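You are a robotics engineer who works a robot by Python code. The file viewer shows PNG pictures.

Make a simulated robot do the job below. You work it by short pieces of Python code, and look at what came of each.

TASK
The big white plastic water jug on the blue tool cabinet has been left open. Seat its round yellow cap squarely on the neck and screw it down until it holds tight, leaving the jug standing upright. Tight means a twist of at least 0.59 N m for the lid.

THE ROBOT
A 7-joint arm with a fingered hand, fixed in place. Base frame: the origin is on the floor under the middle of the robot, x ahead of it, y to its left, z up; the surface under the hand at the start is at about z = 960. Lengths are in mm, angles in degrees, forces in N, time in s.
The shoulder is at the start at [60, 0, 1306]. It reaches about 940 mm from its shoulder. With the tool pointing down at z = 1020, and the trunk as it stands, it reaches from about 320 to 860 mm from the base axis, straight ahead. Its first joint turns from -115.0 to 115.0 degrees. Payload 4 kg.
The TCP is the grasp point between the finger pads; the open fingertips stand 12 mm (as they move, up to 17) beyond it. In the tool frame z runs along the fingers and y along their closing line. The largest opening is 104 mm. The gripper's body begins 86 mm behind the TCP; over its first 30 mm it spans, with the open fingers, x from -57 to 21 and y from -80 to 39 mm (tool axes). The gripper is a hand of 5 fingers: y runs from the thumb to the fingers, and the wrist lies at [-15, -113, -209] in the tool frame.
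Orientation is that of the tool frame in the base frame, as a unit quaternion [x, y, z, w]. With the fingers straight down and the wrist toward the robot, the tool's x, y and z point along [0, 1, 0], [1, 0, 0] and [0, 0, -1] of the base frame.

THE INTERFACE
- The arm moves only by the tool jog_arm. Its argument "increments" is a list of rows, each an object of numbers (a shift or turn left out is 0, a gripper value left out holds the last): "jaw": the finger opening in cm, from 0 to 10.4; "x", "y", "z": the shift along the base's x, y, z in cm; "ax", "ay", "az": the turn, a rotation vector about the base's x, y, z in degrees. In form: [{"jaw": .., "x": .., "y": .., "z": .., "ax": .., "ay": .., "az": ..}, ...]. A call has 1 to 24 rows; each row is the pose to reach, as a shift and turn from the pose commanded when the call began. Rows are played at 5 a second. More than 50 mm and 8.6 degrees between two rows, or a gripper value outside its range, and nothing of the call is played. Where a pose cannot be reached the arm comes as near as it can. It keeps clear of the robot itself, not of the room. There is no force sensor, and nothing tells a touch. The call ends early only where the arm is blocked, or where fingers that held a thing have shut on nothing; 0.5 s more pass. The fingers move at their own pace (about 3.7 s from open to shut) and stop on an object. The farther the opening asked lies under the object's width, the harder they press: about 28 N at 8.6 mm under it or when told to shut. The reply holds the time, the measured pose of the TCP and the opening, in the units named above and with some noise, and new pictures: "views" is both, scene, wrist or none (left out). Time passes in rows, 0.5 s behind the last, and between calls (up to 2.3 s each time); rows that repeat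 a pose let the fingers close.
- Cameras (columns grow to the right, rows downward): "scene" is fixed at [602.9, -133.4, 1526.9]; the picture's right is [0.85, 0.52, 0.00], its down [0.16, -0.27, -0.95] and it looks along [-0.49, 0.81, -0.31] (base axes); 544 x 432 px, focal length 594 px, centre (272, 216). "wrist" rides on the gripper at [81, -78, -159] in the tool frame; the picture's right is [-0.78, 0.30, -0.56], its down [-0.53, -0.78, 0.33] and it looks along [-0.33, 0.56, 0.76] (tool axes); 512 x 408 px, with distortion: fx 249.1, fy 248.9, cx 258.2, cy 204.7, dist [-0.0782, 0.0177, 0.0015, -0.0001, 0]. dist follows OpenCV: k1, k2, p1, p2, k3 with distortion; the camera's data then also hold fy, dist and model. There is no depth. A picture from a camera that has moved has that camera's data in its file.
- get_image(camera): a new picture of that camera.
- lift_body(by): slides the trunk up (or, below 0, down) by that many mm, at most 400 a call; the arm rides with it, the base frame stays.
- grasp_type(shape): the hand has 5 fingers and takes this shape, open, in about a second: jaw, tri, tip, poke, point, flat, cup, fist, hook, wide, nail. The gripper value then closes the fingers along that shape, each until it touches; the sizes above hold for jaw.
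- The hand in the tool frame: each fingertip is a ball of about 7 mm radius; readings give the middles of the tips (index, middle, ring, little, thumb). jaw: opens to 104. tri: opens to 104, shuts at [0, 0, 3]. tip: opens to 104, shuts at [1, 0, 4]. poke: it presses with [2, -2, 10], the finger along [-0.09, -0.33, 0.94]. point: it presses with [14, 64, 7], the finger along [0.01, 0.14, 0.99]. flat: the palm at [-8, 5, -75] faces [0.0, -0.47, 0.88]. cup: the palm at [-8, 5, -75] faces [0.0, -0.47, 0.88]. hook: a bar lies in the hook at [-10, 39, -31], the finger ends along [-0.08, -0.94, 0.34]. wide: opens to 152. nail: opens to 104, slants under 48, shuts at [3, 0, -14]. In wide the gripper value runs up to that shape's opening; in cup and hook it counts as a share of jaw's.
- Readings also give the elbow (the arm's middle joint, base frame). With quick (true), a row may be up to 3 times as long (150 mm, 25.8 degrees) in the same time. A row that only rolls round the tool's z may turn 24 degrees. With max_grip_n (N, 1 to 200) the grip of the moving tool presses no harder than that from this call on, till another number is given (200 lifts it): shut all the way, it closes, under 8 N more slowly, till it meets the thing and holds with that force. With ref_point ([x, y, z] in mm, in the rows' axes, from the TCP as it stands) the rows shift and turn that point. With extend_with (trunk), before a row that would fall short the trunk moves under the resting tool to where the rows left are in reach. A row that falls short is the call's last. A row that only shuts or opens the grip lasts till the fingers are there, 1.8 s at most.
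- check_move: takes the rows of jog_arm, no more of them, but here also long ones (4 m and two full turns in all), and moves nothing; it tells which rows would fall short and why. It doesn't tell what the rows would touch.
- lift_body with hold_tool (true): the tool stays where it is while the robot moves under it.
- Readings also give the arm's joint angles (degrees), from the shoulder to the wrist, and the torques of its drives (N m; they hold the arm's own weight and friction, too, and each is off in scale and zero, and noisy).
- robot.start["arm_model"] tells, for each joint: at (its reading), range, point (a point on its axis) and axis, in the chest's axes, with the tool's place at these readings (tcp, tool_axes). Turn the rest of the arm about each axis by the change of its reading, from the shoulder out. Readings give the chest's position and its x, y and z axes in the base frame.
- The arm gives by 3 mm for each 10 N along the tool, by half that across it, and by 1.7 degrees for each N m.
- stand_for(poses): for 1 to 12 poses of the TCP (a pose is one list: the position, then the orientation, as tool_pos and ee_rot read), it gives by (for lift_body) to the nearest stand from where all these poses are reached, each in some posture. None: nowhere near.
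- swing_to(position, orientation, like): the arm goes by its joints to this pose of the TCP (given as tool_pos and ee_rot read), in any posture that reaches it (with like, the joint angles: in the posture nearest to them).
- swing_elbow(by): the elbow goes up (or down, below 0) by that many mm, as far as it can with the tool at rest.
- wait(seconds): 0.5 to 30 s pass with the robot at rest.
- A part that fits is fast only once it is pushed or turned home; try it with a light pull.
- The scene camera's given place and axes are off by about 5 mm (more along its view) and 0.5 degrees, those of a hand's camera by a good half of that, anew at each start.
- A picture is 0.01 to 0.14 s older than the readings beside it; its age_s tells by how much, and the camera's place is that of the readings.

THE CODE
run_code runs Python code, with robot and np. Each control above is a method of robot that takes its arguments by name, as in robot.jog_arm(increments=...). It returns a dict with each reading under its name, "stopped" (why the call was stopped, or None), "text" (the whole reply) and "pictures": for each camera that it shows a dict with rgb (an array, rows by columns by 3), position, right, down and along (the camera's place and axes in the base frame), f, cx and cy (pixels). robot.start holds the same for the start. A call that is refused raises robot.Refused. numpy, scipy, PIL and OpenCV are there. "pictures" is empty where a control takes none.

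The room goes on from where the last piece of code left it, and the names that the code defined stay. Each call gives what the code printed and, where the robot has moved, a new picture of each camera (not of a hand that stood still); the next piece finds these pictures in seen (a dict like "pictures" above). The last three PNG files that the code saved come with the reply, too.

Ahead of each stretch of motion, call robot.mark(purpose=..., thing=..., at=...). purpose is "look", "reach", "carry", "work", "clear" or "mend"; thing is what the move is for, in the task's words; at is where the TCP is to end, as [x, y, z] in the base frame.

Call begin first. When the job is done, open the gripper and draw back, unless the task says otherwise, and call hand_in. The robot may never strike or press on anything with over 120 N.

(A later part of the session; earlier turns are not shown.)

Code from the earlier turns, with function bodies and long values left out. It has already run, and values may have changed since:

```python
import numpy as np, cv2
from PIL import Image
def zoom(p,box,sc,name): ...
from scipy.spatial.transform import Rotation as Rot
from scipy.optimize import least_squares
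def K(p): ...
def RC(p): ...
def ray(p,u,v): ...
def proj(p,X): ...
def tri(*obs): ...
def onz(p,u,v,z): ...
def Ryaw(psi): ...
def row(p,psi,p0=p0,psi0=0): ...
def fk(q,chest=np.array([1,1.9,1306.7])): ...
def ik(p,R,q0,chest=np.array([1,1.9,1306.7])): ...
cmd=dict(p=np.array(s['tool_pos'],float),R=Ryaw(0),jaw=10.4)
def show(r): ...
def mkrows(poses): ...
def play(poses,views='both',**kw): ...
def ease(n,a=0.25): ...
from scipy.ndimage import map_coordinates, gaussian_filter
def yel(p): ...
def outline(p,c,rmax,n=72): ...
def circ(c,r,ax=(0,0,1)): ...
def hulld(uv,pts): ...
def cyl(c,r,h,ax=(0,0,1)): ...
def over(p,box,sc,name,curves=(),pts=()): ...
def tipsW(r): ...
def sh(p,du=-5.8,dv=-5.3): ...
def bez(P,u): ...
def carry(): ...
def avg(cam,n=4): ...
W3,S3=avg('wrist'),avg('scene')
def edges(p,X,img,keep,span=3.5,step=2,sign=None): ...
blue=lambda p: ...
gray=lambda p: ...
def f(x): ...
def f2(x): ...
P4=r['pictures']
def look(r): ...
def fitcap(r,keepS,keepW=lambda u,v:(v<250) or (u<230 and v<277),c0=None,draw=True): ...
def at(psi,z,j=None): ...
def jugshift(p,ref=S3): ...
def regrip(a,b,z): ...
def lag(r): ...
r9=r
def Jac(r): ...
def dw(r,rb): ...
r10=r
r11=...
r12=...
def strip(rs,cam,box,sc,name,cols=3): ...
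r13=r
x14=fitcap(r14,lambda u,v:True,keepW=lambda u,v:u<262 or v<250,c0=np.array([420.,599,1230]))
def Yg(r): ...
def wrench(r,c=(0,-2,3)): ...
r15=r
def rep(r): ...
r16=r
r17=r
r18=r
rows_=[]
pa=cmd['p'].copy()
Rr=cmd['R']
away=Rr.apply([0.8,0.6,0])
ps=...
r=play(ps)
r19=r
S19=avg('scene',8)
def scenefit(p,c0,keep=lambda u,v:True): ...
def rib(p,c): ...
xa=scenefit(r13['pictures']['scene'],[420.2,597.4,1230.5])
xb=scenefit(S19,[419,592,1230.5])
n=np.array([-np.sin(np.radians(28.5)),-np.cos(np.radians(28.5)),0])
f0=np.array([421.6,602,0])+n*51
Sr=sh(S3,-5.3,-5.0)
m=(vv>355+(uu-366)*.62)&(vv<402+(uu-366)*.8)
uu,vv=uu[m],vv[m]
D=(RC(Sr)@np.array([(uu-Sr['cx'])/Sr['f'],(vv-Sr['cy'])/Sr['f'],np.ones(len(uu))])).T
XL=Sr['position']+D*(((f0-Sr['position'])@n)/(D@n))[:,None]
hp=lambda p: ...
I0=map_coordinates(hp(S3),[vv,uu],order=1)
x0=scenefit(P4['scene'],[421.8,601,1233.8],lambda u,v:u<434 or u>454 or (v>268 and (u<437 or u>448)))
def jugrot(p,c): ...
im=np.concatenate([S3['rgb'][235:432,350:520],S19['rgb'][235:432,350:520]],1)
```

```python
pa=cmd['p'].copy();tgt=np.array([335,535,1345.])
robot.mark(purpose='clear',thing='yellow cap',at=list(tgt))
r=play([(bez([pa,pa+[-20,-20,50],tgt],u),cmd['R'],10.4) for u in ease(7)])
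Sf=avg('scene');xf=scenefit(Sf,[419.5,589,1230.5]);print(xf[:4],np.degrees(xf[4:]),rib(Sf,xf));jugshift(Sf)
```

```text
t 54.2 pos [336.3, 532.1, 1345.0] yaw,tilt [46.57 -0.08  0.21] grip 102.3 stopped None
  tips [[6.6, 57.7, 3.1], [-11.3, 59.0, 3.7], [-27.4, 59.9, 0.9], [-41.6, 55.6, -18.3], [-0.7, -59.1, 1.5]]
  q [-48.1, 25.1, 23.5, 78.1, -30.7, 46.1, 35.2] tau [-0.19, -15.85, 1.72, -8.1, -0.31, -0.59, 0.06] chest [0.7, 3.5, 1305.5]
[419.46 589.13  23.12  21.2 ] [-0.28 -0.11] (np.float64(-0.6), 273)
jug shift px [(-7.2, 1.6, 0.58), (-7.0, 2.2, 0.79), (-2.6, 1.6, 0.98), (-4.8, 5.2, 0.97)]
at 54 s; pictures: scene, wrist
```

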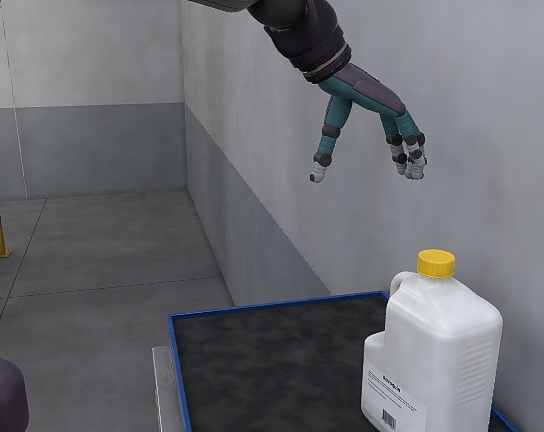

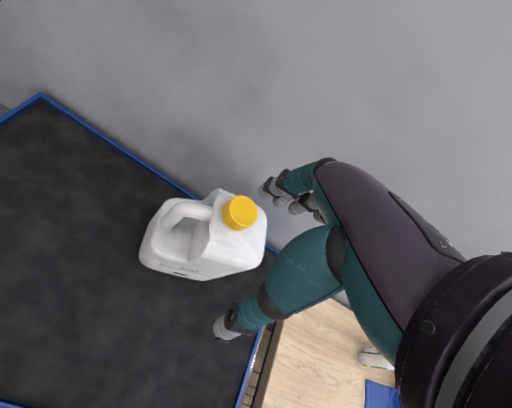

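Request:
hand_in()

```text
Handed in.
```

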